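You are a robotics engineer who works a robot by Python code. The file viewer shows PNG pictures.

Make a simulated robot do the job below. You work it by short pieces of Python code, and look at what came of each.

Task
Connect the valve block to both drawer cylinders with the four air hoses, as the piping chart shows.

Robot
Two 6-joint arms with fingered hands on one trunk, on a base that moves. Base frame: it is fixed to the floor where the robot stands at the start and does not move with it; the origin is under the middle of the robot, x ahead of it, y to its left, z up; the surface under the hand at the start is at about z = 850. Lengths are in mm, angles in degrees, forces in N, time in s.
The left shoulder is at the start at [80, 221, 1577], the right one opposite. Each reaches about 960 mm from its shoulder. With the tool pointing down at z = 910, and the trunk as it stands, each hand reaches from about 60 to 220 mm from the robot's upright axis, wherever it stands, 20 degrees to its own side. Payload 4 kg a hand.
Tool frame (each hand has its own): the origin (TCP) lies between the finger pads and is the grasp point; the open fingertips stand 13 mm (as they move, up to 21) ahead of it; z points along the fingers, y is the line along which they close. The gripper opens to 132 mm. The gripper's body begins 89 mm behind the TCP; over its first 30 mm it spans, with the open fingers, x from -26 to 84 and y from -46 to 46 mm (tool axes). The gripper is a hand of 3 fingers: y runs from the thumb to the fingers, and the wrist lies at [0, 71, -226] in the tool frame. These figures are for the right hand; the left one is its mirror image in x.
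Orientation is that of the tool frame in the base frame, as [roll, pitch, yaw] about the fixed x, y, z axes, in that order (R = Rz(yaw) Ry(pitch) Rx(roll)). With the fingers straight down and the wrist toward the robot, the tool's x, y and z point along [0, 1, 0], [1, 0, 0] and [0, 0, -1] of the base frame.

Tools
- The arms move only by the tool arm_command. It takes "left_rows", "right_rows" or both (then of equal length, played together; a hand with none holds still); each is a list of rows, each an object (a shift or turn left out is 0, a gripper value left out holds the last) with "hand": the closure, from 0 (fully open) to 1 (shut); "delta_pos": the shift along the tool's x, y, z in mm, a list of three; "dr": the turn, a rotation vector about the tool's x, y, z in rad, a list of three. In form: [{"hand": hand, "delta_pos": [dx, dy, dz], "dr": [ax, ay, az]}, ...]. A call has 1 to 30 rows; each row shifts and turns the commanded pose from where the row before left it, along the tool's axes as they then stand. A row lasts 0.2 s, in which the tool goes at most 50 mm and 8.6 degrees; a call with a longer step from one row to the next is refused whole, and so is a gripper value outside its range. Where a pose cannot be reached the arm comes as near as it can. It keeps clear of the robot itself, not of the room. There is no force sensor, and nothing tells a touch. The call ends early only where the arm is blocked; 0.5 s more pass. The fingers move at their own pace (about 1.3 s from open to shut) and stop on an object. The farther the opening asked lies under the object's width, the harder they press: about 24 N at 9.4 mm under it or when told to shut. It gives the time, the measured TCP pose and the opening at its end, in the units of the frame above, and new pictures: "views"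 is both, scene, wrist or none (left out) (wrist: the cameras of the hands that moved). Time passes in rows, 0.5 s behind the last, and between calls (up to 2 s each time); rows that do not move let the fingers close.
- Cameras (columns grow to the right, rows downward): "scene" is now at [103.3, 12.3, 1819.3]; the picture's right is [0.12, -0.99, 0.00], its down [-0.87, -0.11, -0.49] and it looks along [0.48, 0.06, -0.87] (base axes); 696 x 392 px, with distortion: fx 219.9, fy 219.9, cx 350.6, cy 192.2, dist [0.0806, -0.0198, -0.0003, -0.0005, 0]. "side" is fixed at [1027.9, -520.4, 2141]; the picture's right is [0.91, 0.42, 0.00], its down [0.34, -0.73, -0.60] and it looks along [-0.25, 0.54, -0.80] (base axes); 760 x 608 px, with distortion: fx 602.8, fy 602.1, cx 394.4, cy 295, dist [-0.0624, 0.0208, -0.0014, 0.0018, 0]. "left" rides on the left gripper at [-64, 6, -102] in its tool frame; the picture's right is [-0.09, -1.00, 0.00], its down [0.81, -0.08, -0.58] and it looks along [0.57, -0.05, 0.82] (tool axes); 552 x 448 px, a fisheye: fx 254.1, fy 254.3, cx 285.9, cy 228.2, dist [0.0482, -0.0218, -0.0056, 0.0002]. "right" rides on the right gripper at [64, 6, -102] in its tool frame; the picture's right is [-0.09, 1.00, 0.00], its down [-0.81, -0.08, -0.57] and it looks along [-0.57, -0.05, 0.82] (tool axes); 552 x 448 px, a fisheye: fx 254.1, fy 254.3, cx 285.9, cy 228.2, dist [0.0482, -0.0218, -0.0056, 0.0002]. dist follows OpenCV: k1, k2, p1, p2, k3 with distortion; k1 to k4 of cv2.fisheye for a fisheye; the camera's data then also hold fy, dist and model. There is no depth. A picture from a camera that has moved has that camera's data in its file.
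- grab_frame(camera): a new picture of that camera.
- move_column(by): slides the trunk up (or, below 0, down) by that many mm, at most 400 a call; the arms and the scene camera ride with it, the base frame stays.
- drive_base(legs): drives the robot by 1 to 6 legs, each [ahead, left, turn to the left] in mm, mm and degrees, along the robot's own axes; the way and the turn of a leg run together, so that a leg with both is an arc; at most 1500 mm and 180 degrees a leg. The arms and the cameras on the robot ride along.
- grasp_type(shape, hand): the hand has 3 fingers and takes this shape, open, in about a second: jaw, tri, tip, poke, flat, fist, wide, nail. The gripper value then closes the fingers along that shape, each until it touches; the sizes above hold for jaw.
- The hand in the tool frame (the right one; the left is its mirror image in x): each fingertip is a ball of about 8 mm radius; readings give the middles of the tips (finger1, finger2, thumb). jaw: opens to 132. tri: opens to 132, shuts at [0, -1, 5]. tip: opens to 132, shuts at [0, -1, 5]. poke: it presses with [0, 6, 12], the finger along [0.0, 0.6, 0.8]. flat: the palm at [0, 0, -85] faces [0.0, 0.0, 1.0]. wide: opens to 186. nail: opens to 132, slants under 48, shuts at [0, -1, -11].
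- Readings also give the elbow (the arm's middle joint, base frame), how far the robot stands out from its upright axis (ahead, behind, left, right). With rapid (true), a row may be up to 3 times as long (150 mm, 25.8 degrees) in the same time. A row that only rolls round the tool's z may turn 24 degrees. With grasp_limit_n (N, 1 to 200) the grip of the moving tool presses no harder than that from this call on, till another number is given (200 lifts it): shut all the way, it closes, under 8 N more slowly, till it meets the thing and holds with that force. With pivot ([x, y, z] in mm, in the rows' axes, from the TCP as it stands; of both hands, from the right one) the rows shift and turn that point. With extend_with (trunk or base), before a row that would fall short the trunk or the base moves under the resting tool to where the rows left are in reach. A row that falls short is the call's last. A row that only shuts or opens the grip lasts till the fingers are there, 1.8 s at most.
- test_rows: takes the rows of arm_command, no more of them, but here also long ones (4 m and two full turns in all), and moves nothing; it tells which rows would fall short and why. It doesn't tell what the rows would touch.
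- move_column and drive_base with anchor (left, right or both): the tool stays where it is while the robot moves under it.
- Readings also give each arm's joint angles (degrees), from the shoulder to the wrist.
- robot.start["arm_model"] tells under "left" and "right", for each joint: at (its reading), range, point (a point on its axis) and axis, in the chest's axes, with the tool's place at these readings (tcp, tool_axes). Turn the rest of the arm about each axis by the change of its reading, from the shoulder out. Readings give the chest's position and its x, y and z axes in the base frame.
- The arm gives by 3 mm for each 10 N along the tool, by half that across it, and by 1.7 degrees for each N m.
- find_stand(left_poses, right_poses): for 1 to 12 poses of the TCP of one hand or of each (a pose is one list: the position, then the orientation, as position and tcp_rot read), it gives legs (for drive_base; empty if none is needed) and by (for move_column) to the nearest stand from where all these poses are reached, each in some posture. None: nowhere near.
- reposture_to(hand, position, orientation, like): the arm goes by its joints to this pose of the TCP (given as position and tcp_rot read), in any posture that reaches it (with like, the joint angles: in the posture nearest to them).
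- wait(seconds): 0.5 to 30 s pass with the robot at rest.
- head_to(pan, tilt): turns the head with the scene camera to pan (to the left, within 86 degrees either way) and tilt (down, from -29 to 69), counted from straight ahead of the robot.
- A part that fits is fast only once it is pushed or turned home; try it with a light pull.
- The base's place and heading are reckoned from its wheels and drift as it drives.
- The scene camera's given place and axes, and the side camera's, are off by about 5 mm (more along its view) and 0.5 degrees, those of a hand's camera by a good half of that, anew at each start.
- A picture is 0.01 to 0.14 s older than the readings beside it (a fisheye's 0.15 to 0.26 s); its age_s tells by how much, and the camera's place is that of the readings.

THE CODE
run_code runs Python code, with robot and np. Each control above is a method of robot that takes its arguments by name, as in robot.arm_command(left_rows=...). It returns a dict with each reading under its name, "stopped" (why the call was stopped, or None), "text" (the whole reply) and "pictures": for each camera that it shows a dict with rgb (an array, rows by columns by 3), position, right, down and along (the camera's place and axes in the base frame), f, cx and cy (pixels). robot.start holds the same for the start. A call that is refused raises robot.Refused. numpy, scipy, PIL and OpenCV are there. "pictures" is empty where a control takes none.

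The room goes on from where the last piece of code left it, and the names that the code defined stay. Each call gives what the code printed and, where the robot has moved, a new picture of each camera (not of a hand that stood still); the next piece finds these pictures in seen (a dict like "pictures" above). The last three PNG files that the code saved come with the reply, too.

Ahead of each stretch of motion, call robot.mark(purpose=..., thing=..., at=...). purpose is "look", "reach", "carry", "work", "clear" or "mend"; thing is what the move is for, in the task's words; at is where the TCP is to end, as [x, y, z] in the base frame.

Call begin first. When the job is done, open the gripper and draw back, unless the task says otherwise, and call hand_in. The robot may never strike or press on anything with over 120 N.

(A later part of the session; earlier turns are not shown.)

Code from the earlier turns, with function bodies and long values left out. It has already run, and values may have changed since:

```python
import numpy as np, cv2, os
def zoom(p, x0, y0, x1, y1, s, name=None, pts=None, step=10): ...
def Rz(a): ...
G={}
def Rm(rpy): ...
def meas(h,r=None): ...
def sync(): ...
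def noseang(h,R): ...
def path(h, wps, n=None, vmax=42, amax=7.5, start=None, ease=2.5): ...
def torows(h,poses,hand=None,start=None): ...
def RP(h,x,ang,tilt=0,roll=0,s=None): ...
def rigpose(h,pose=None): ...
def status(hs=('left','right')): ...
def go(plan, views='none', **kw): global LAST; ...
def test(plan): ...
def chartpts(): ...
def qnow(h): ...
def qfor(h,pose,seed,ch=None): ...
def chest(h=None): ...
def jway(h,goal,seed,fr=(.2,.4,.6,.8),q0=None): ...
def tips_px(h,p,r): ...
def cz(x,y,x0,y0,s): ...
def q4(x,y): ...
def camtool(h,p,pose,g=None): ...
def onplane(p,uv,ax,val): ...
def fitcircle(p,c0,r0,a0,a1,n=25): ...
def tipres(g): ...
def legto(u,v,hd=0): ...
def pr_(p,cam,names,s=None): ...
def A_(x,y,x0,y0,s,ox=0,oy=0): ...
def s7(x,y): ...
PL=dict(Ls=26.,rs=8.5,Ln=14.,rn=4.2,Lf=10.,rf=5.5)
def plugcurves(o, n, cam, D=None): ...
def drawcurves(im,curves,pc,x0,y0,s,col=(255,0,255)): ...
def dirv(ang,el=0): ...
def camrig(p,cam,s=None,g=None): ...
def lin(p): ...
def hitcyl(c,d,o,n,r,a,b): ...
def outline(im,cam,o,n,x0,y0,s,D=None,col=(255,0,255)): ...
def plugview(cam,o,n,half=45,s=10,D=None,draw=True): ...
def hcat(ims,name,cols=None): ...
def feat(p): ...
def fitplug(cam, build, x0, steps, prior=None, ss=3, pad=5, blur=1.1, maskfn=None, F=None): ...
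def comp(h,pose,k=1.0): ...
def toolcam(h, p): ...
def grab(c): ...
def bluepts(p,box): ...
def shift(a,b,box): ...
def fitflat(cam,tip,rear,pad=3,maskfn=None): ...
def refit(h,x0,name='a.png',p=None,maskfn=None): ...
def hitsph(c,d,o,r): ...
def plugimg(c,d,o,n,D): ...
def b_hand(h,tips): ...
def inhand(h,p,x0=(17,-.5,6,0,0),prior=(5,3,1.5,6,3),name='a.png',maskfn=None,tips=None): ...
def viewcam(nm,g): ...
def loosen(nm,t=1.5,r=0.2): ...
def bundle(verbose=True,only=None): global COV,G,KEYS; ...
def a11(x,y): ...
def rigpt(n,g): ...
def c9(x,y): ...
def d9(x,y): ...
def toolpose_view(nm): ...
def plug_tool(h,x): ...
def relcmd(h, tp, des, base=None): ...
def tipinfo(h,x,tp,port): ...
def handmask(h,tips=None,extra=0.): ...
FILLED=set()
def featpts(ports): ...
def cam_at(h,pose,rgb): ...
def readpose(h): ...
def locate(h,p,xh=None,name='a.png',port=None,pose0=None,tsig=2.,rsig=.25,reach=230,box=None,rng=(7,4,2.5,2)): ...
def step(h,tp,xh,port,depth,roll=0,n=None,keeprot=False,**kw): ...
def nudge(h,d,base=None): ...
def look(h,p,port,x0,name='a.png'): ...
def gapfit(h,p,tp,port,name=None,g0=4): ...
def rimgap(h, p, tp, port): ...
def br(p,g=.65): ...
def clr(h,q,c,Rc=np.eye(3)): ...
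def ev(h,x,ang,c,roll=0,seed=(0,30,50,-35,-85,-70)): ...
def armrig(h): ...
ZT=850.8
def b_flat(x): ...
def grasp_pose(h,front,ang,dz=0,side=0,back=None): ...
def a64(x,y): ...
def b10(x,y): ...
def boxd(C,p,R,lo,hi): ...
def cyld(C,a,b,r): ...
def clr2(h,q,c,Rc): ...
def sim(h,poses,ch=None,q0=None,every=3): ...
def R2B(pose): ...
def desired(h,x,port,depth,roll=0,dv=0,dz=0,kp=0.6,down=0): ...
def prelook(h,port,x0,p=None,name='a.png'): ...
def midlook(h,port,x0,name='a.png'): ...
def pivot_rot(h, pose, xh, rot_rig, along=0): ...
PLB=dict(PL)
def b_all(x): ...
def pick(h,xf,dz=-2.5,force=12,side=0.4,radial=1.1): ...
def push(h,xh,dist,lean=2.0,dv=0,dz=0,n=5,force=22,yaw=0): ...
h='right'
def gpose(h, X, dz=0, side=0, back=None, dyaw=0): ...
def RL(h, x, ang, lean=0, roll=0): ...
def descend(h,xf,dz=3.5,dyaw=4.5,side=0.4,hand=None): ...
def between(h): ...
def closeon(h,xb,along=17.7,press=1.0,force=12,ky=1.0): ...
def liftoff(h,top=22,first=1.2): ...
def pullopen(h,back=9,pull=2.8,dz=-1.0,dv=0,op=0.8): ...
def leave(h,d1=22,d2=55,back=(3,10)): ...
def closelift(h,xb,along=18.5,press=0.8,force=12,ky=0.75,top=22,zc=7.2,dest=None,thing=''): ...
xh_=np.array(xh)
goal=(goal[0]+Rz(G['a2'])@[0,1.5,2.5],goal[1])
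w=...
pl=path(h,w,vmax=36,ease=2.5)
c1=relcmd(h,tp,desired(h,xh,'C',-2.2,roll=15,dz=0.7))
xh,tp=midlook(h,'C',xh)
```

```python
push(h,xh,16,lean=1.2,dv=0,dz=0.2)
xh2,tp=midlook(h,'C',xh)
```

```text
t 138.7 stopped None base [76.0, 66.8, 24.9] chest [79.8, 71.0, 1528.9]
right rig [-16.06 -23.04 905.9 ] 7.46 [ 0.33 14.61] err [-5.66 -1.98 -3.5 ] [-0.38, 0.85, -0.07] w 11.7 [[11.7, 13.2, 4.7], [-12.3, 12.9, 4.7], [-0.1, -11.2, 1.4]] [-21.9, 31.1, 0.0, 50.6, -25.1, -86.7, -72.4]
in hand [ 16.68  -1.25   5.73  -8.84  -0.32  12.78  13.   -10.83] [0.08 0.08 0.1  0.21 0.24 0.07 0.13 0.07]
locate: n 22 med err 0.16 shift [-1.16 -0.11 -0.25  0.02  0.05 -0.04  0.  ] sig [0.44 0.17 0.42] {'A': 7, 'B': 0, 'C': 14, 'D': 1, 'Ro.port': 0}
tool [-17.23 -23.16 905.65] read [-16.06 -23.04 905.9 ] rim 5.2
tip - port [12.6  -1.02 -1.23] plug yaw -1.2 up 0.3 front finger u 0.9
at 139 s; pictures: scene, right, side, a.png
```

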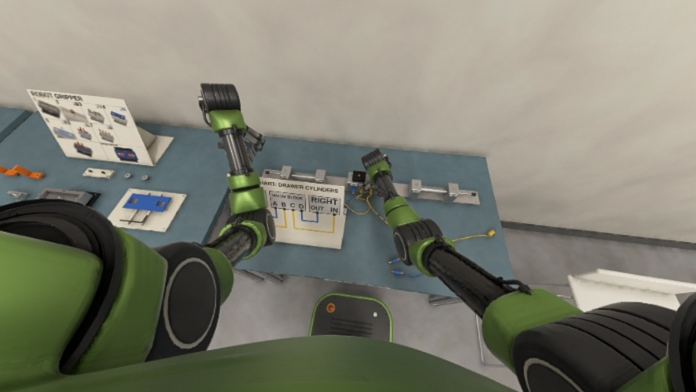

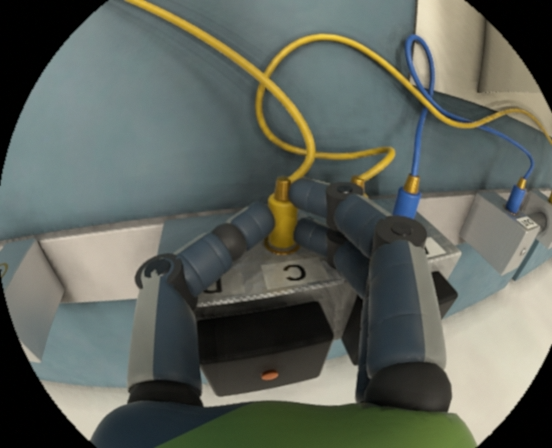

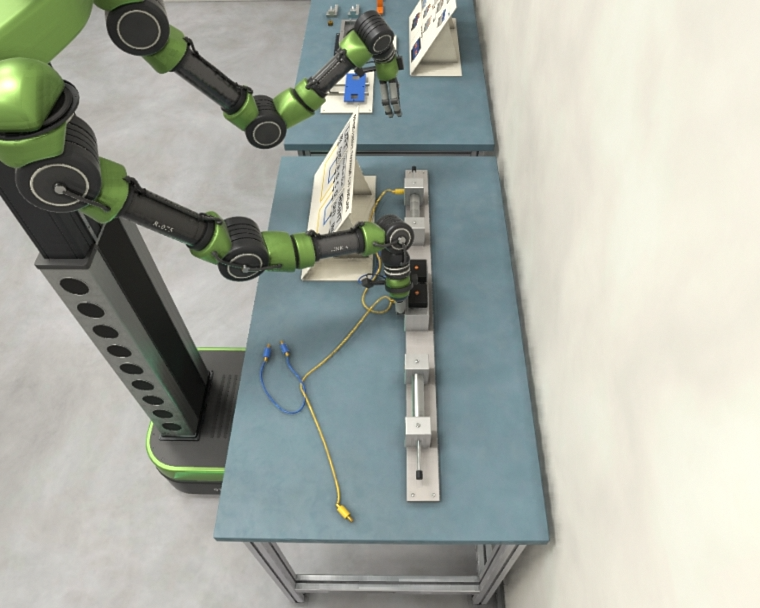

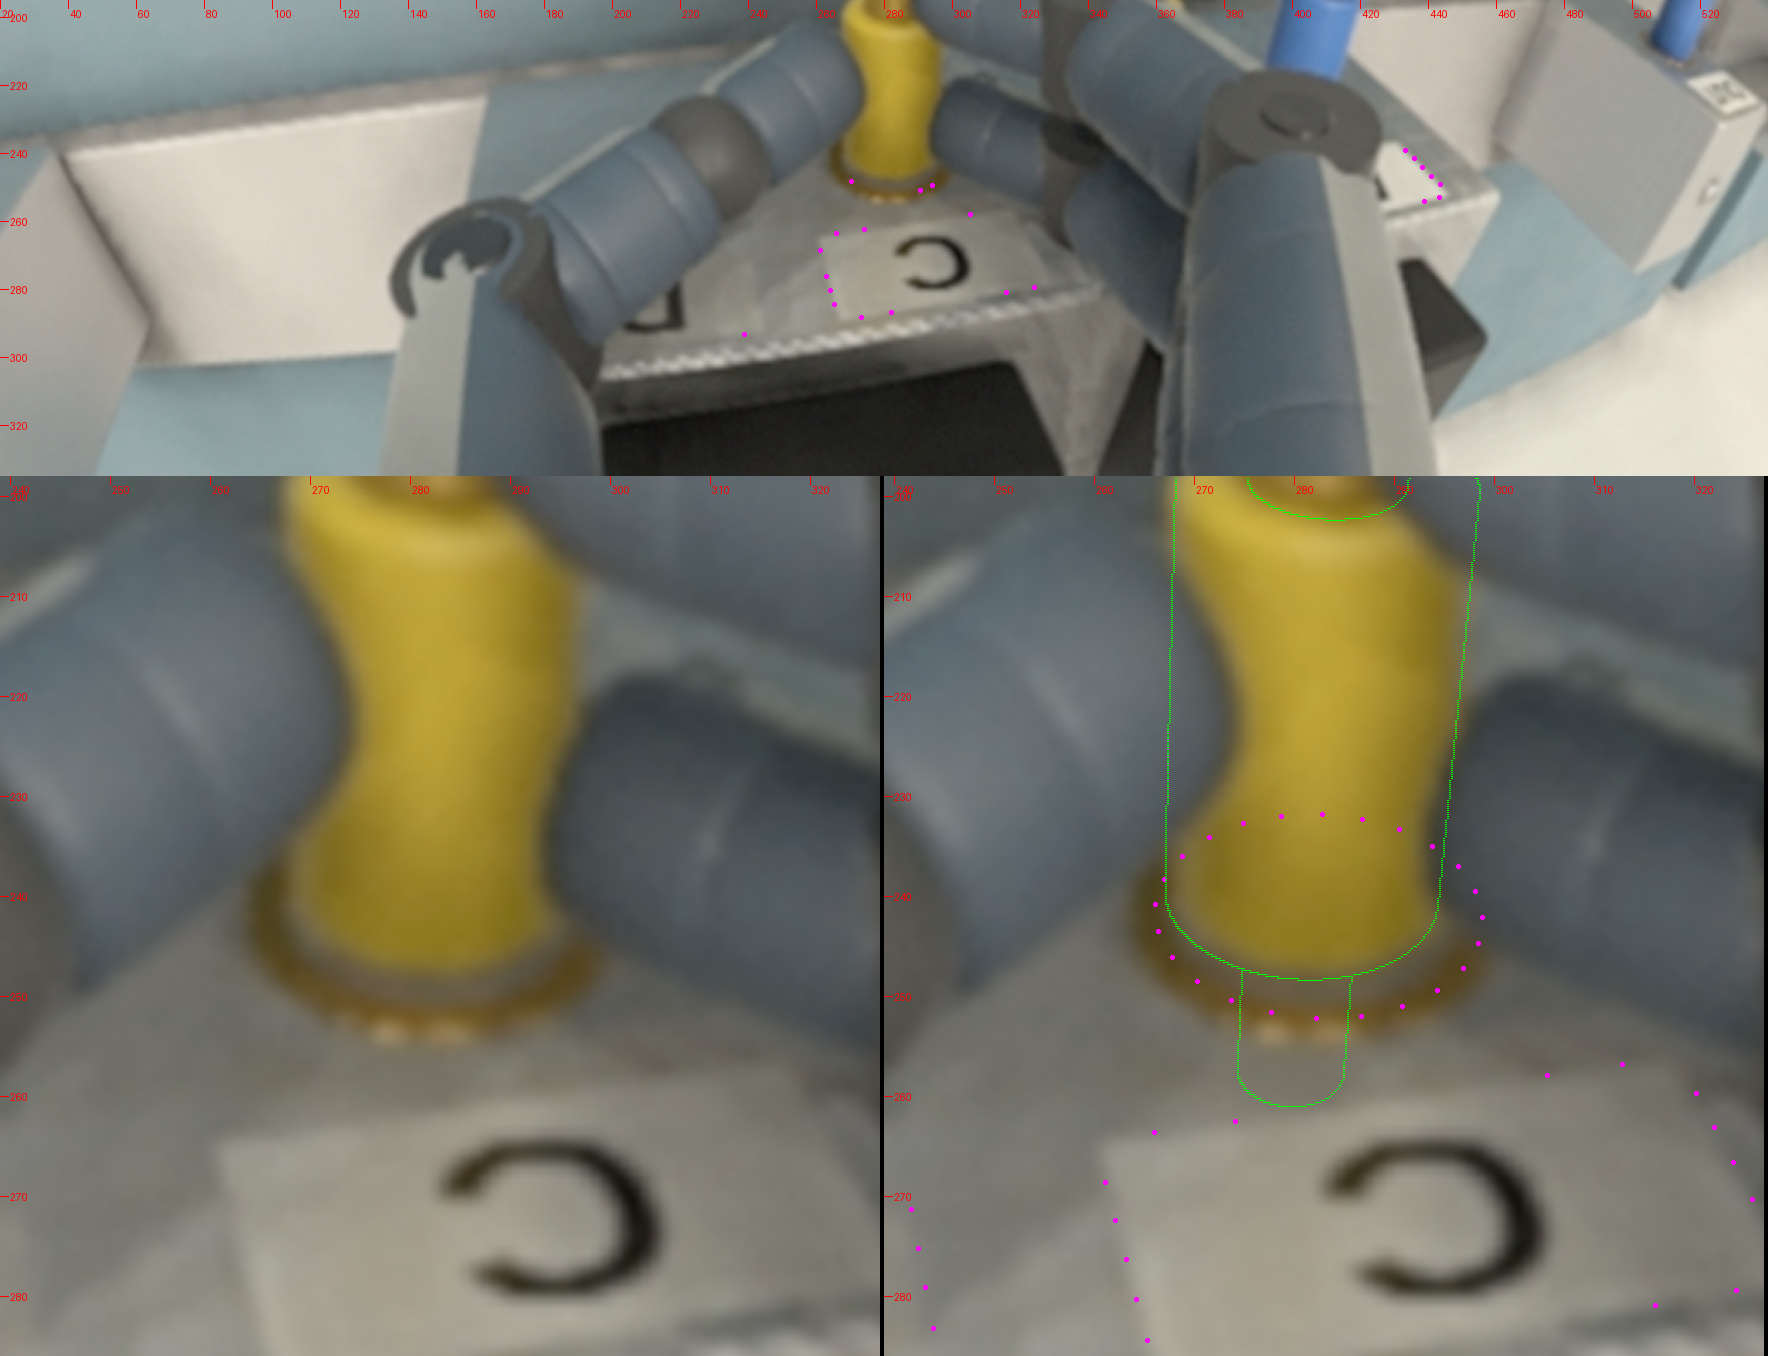

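```python
push(h,xh,4.2,lean=0.5,dv=0.2,dz=0.3,n=2,yaw=1.0)
xh2,tp=midlook(h,'C',xh)
```

```text
t 139.6 stopped None base [76.0, 66.8, 24.9] chest [76.8, 69.8, 1530.8]
right rig [-16.9  -23.42 905.5 ] 8.46 [ 0.2  14.44] err [-10.11  -4.38  -4.05] [-0.73, 1.1, -0.08] w 11.6 [[11.7, 13.2, 4.7], [-12.3, 12.9, 4.7], [-0.1, -11.2, 1.4]] [-21.8, 31.5, 0.0, 49.8, -25.4, -85.7, -73.1]
in hand [ 16.43  -1.27   5.61 -10.04  -0.47  13.1   13.32 -10.4 ] [0.09 0.08 0.11 0.21 0.25 0.08 0.14 0.07]
locate: n 25 med err 0.16 shift [ 2.31  0.22 -0.68  0.26 -0.02 -0.25 -0.07] sig [0.65 0.18 0.59] {'A': 8, 'B': 0, 'C': 13, 'D': 4, 'Ro.port': 0}
tool [-14.59 -23.2  904.82] read [-16.9  -23.42 905.5 ] rim 10.0
tip - port [14.97 -1.01 -1.9 ] plug yaw -1.6 up 0.4 front finger u 3.3
at 140 s; pictures: scene, side, a.png
```

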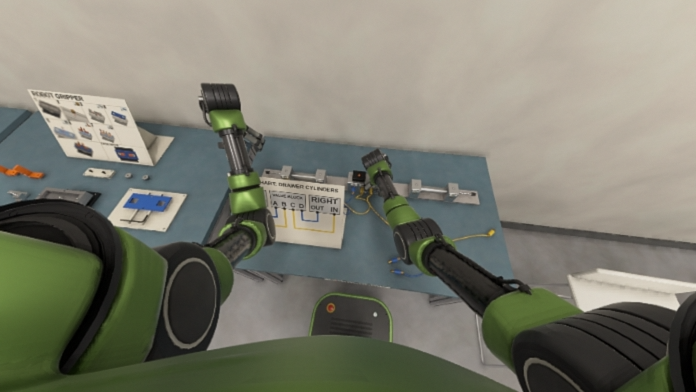

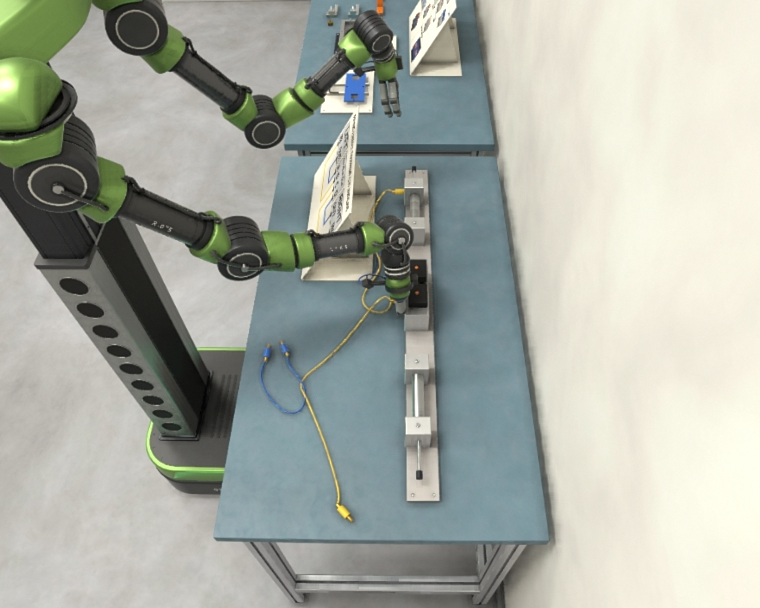

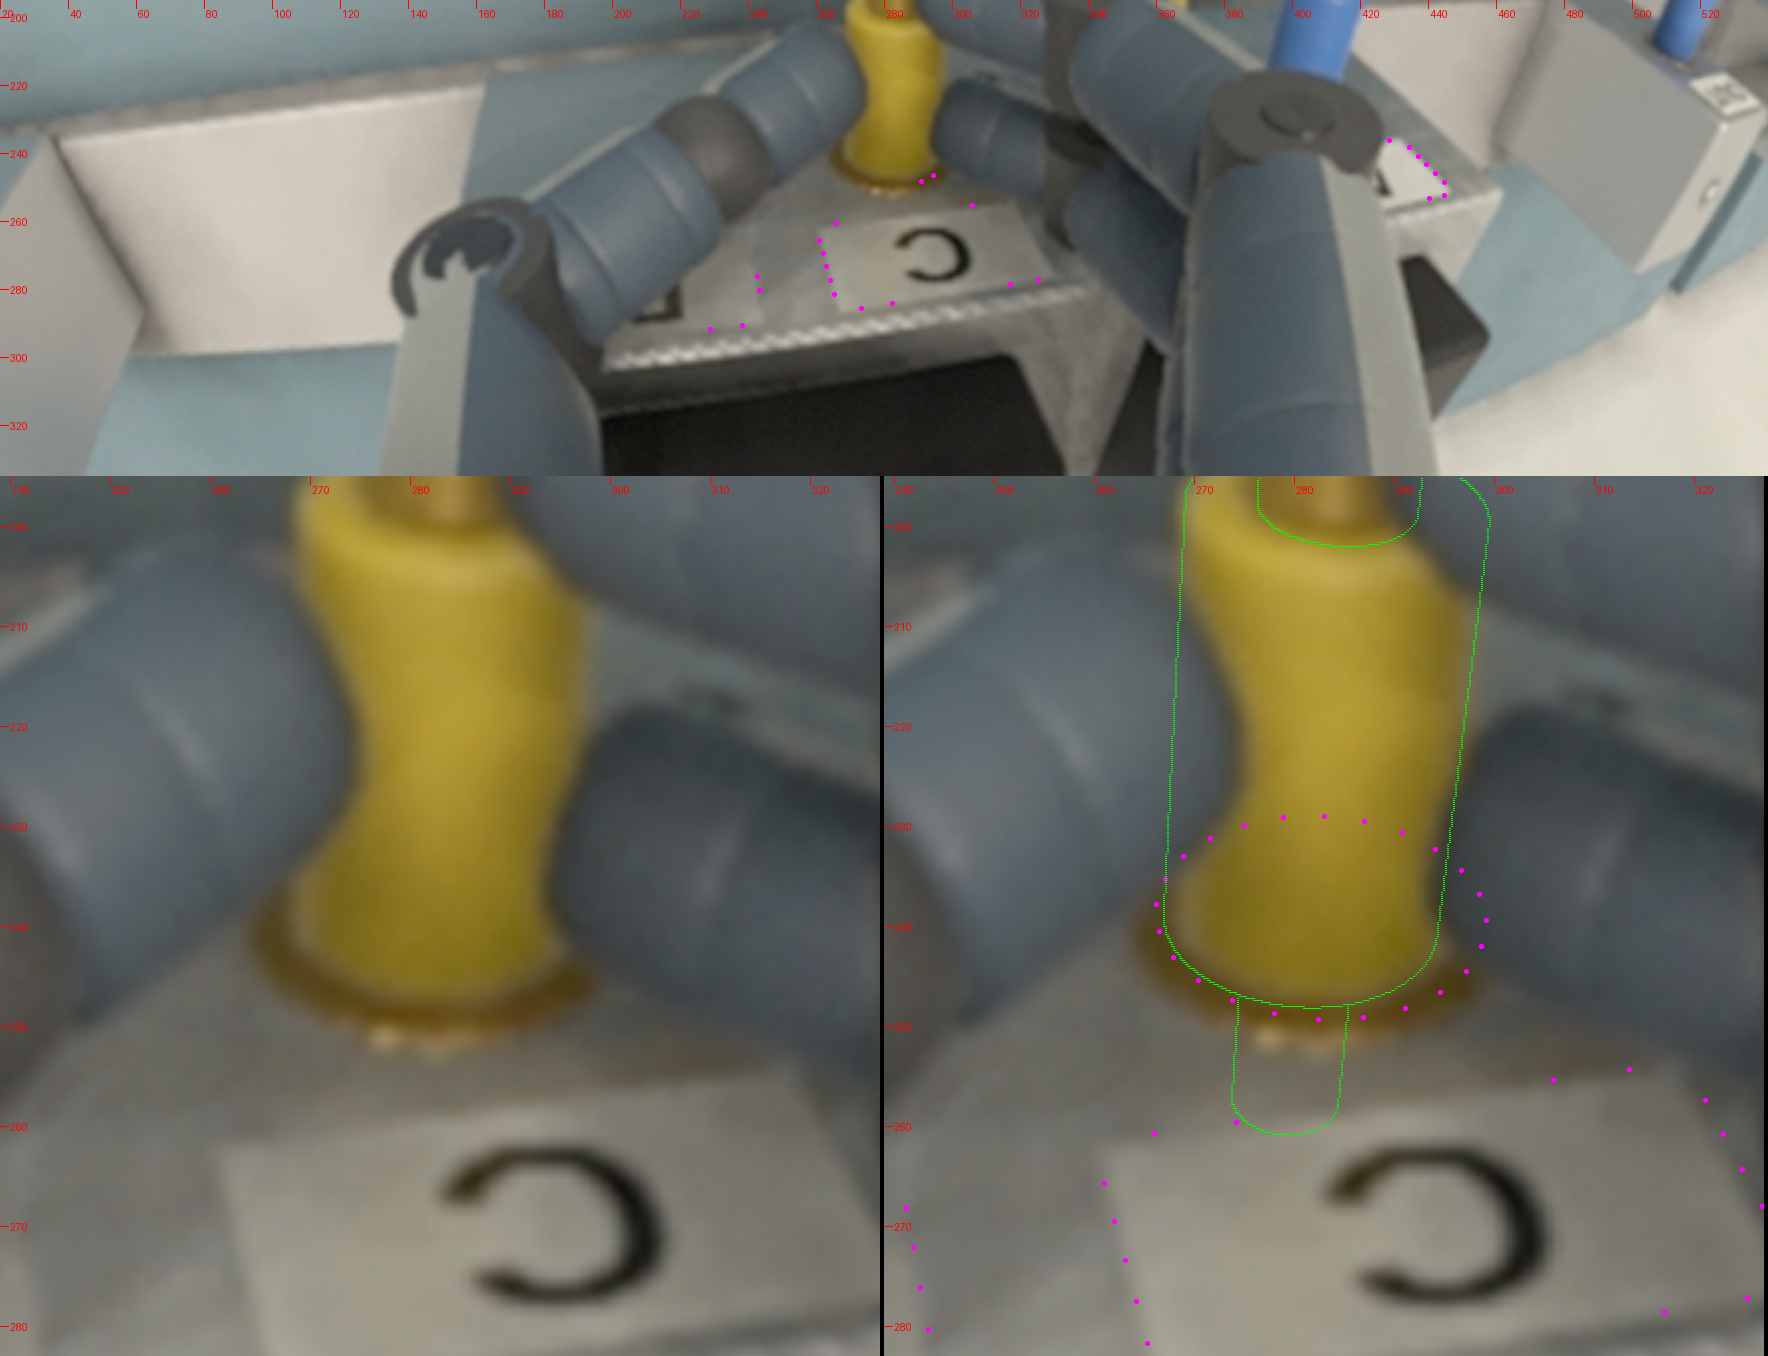

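```python
robot.mark(purpose='work',thing='light pull on the yellow plug in port C',at=[float(x) for x in nudge(h,(-14,0,-1.5))[0]])
pp=pullopen(h,back=11.3,dz=-2,dv=-0.3,op=0.82)
FILLED.add('C')
p=grab(h);tp=locate(h,p,None,port='C',name='a.png')
ps=grab('side');hcat([zoom(ps,245,330,345,430,9,step=10),zoom(ps,310,470,380,540,12,step=10)],'b.png')
```

```text
t 140.8 stopped None base [76.5, 66.9, 24.9] chest [82.2, 71.1, 1529.7]
right rig [-16.93 -22.53 905.6 ] 8.16 [ 1.14 14.56] err [ 2.13  2.68 -1.95] [-0.23, 0.35, -0.38] w 11.0 [[11.7, 13.2, 4.7], [-12.3, 12.9, 4.7], [-0.9, -10.2, 3.4]] [-22.1, 29.1, 0.0, 54.2, -25.6, -86.8, -73.0]
t 142.6 stopped None base [76.2, 66.8, 24.9] chest [81.9, 70.6, 1529.7]
right rig [-18.64 -25.48 904.6 ] 8.26 [ 1.13 14.46] err [ 1.83 -0.72 -2.95] [-0.31, 0.29, -0.29] w 24.4 [[12.0, 19.5, 5.1], [-12.5, 19.7, 4.5], [0.1, -21.3, 4.3]] [-22.0, 29.1, 0.0, 54.3, -25.6, -86.8, -73.2]
locate: n 16 med err 0.22 shift [ 6.14  1.84 -7.29  0.08  0.02 -0.21  0.  ] sig [0.63 0.17 0.5 ] {'A': 1, 'B': 0, 'C': 9, 'D': 6, 'Ro.port': 0}
at 143 s; pictures: scene, right, side, a.png, b.png
```

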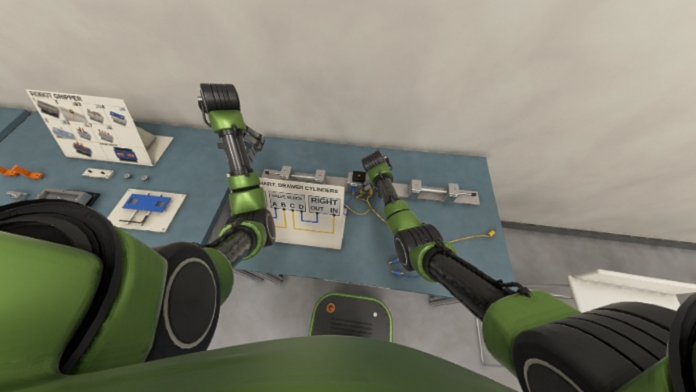

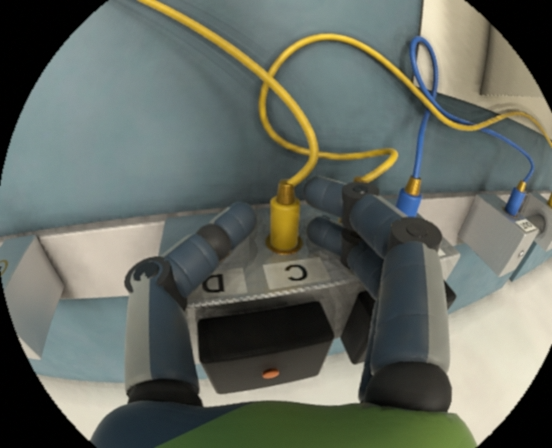

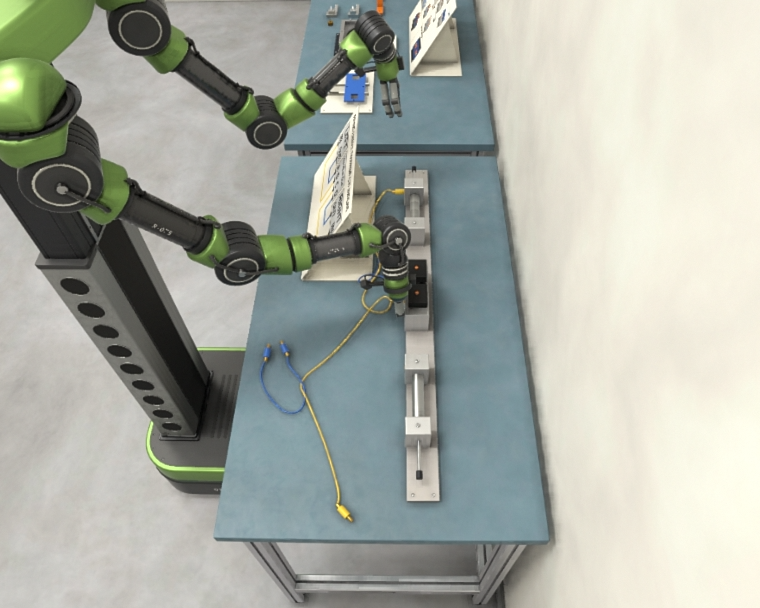

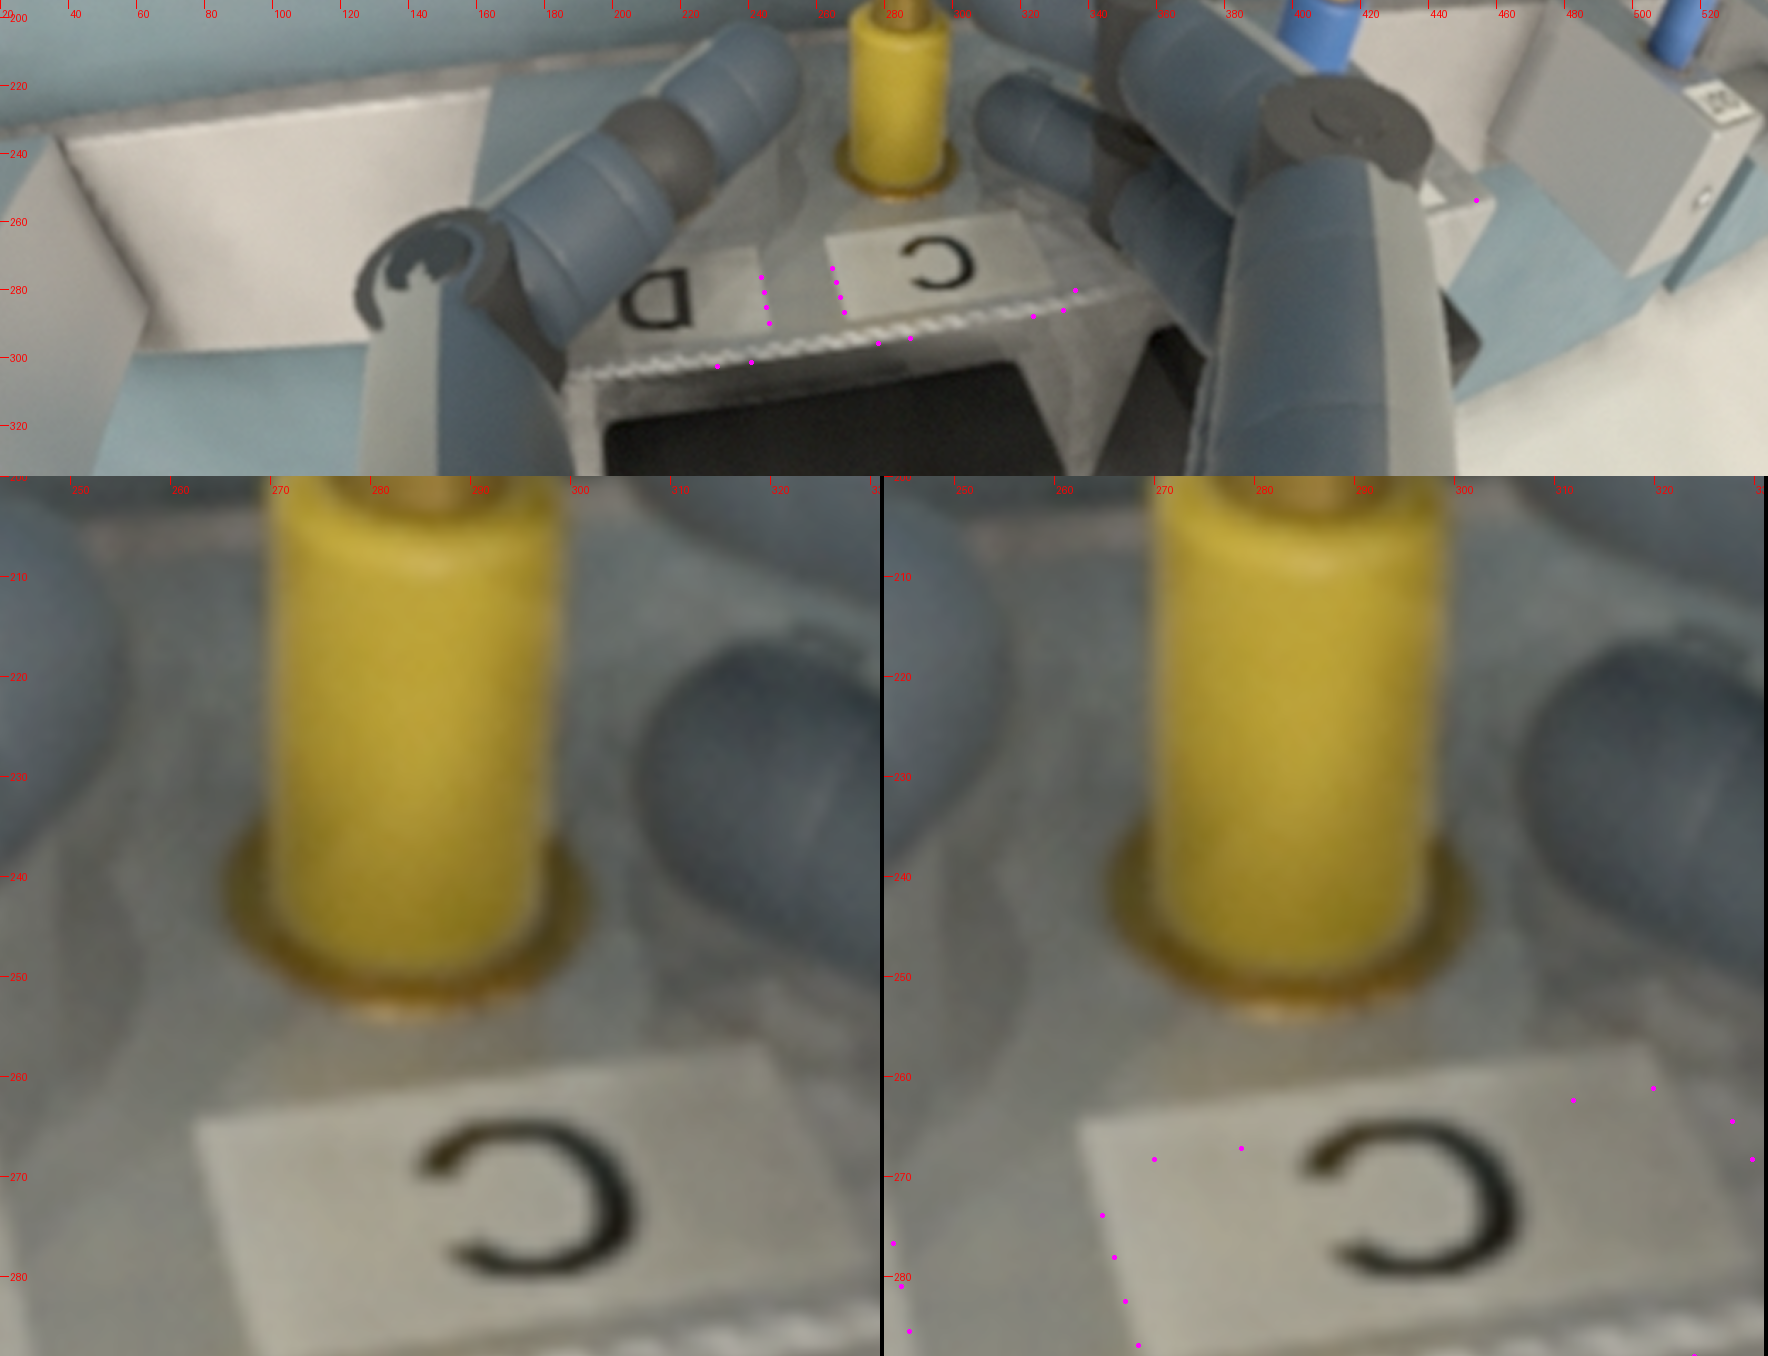

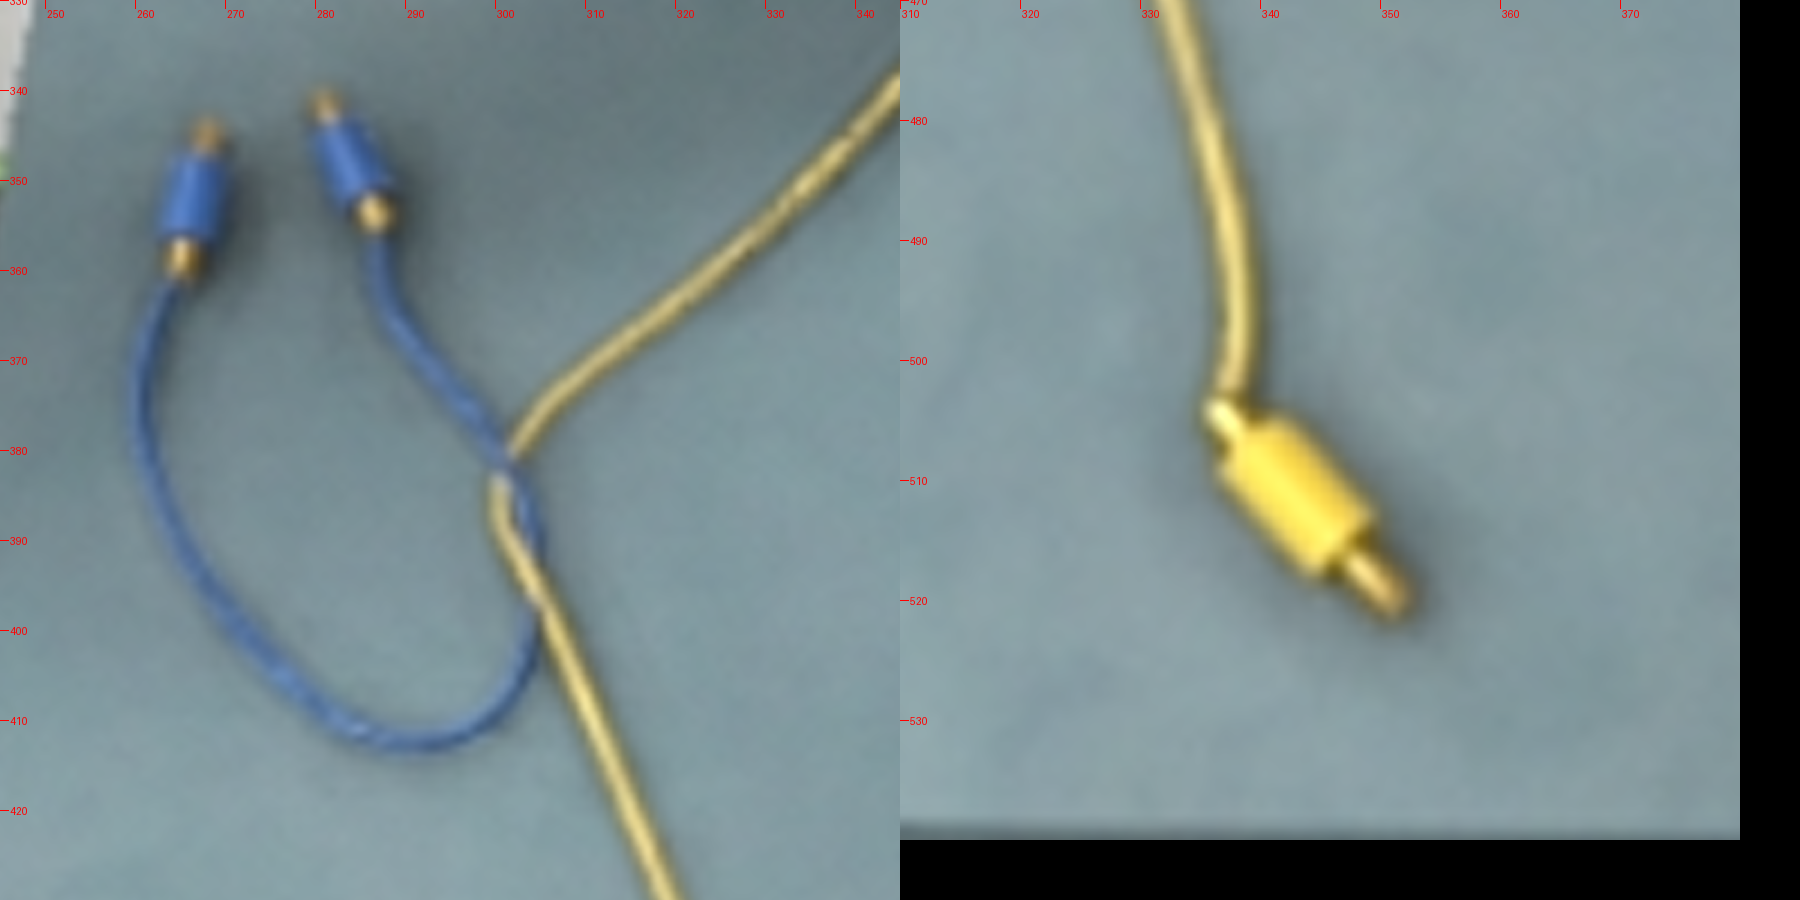

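```python
PL.update(PLB);print(PL)
cs=camrig(ps,'side',0)
B2B=fitflat(cs,(268.2,343.5),(264.5,361));B2A=fitflat(cs,(280.5,340),(287,355.5));print(B2B,B2A)
g0=gpose(h,B2B,dz=32,dyaw=4.5)
w=leave(h)+[RP(h,(-110,-70,970),22,0,8),RP(h,(-250,-130,950),58,0,2),RP(h,(-330,-157,920),80,0,0),g0]
pl=path(h,w,vmax=42,ease=2.5);print(len(pl));sim(h,pl,every=1);test({h:(pl,)})
```

```text
{'Ls': 26.0, 'rs': 7.5, 'Ln': 13.2, 'rn': 3.4, 'Lf': 8.6, 'rf': 4.4}
[-341.81 -140.58   88.61] [-305.62 -128.92  117.79]
16
0 [-22. -27. 919.] [-22.  28.  59. -26. -90. -75.] err 0.0 chart wr 92
1 [-26. -33. 945.] [-22.  26.  66. -26. -94. -78.] err 0.0 chart wr 105
2 [-45. -46. 965.] [-22.  22.  75. -28. -98. -84.] err 0.0 chart wr 112
3 [-82. -60. 969.] [ -23.   17.   84.  -31. -101.  -90.] err 0.0 chart hand 105
4 [-117.  -73.  970.] [ -24.   11.   91.  -33. -101.  -96.] err 0.0 chart wr 103
5 [-146.  -86.  968.] [ -25.    5.   98.  -34.  -98. -102.] err 0.0 chart wr 110
6 [-174.  -98.  965.] [ -25.   -0.  104.  -34.  -95. -107.] err 0.0 chart hand 118
7 [-199. -109.  961.] [ -26.   -6.  109.  -34.  -90. -112.] err 0.0 chart hand 128
8 [-225. -120.  956.] [ -27.  -11.  113.  -33.  -85. -117.] err 0.0 chart hand 144
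9 [-250. -130.  950.] [ -27.  -17.  117.  -33.  -80. -121.] err 0.0 chart hand 163
10 [-280. -141.  942.] [ -28.  -23.  120.  -31.  -74. -125.] err 0.0 chart hand 187
11 [-309. -151.  932.] [ -28.  -29.  122.  -30.  -66. -128.] err 0.0 chart hand 209
12 [-329. -157.  921.] [ -28.  -33.  122.  -28.  -59. -133.] err 0.0 chart hand 219
13 [-338. -158.  910.] [ -27.  -35.  121.  -24.  -53. -140.] err 0.0 chart hand 216
14 [-342. -159.  901.] [ -25.  -36.  120.  -21.  -48. -147.] err 0.0 chart hand 211
15 [-342. -159.  897.] [ -24.  -36.  119.  -19.  -47. -150.] err 0.0 chart hand 209
every row is in reach
right fingertips at the last pose, as now bent (base frame): [[392.0, 29.0, 890.0], [381.0, 50.0, 890.0], [423.0, 58.0, 891.0]]
at 143 s; pictures: scene, side
```

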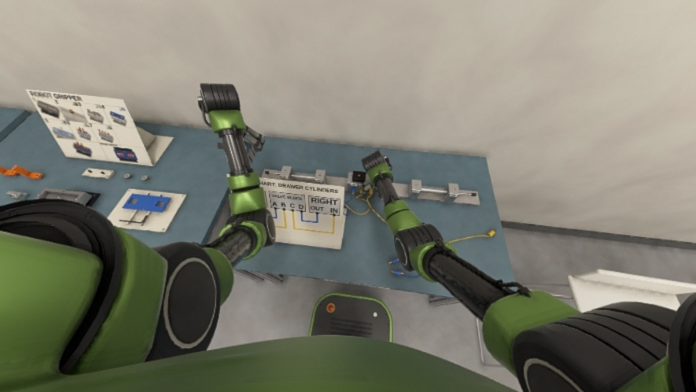

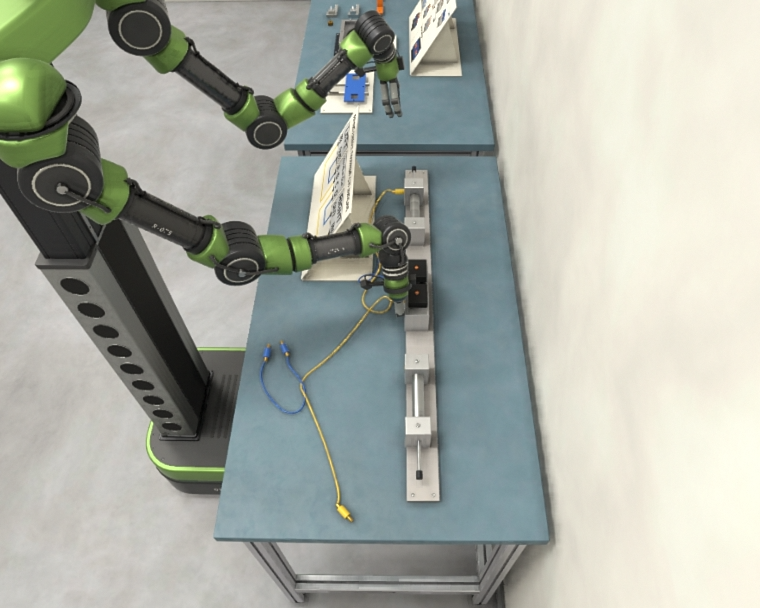

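```python
robot.mark(purpose='reach',thing='plug of the second blue air hose (for port D)',at=[float(x) for x in gpose(h,B2B)[0]])
go({h:(pl,)})
xf=refit(h,B2B,p=grab(h))
```

```text
t 147.1 stopped None base [76.2, 66.8, 24.9] chest [80.3, 69.8, 1530.1]
right rig [-341.13 -159.02  895.  ] 92.76 [0.1 0. ] err [ 1.2   0.07 -1.8 ] [0.05, -0.09, -0.35] w 24.4 [[12.0, 19.5, 5.1], [-12.5, 19.7, 4.5], [0.1, -21.3, 4.3]] [-24.6, -35.7, 0.0, 118.1, -19.3, -45.9, -149.3]
flat [-342.72 -143.82   88.35] [0.03 0.03 0.09]
at 147 s; pictures: scene, right, side, a.png
```

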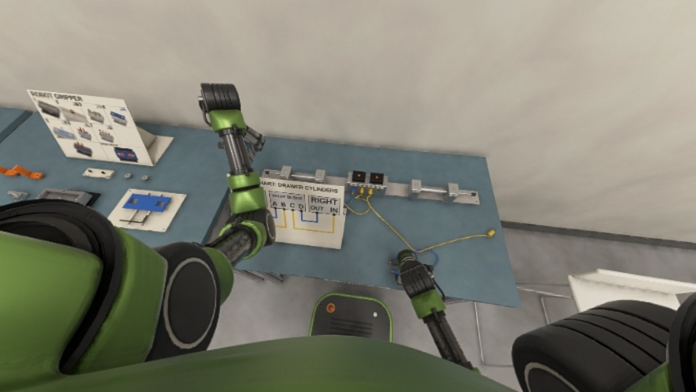

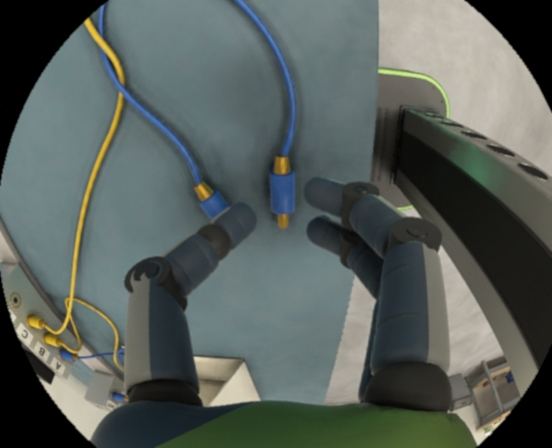

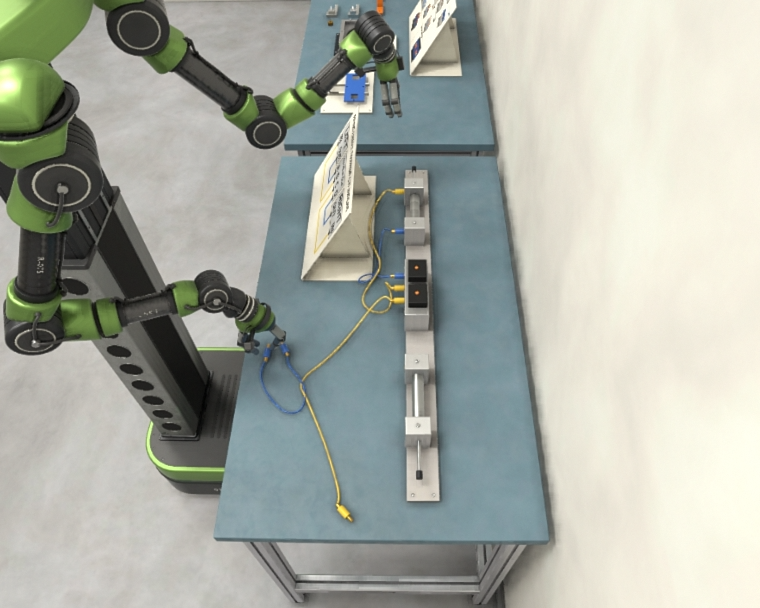

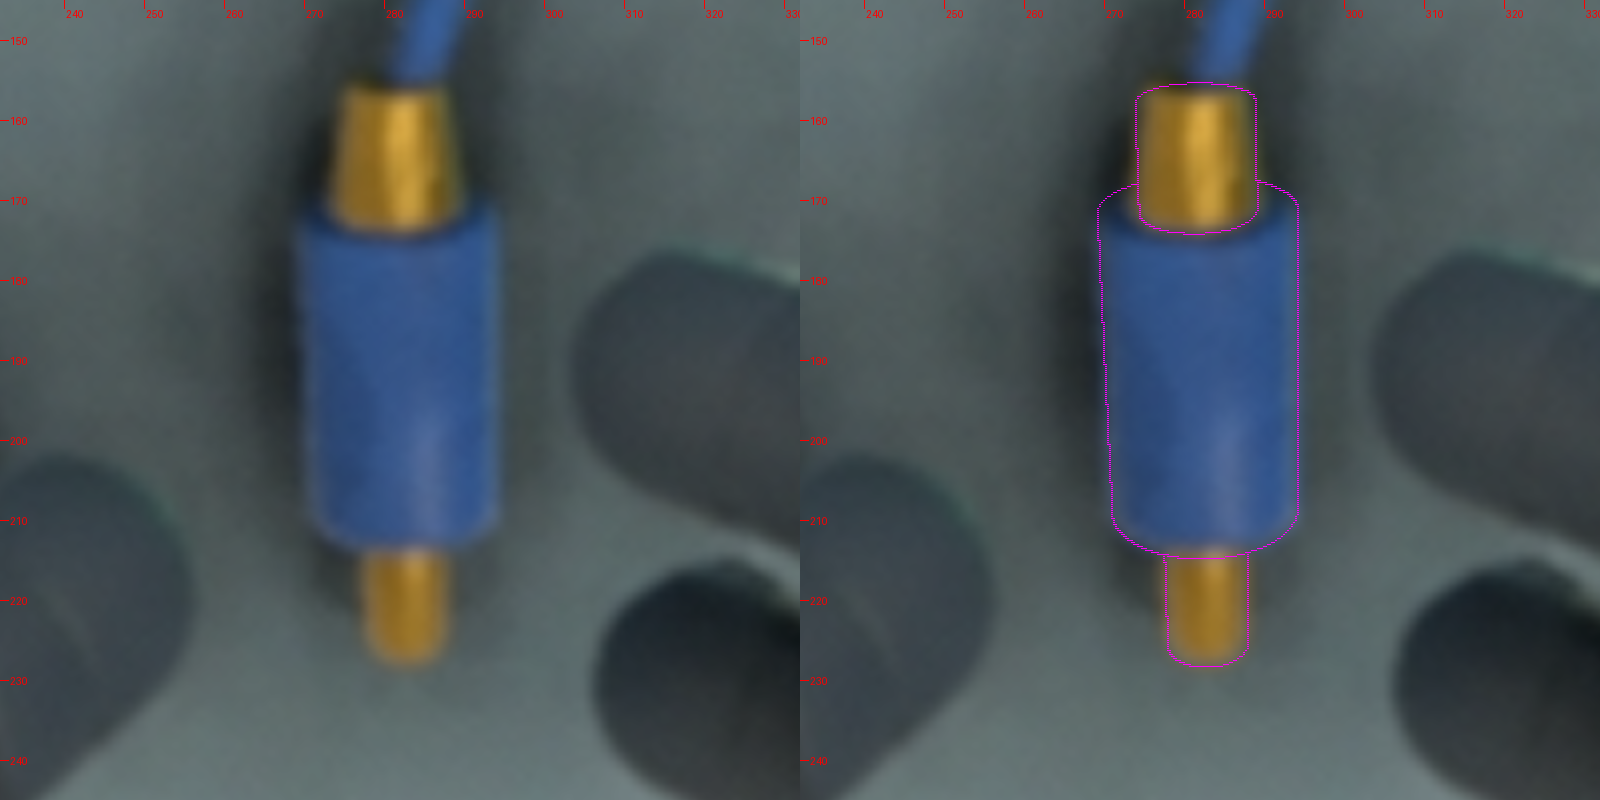

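```python
BACK=18.5
xb=descend(h,xf,side=-0.8);print('z0',readpose(h)[0][2]-(ZT+7.5))
```

```text
aim [-342.45 -162.28  868.3 ]
t 148.2 stopped None base [76.2, 66.8, 24.9] chest [80.4, 69.9, 1530.1]
right rig [-343.08 -161.31  867.1 ] 92.96 [-0.49 -0.13] err [ 0.1   0.67 -2.82] [-0.28, 0.31, -0.21] w 24.4 [[12.0, 19.5, 5.1], [-12.5, 19.7, 4.5], [0.1, -21.3, 4.3]] [-23.2, -34.6, 0.0, 113.1, -19.2, -42.3, -149.7]
in hand [ 19.34  -3.    13.46  -4.5    0.88  19.5   19.7  -21.3 ] [0.15 0.04 0.2  0.09 0.21 1.   1.   1.  ]
z0 8.800000000000068
at 148 s; pictures: scene, right, side, a.png
```

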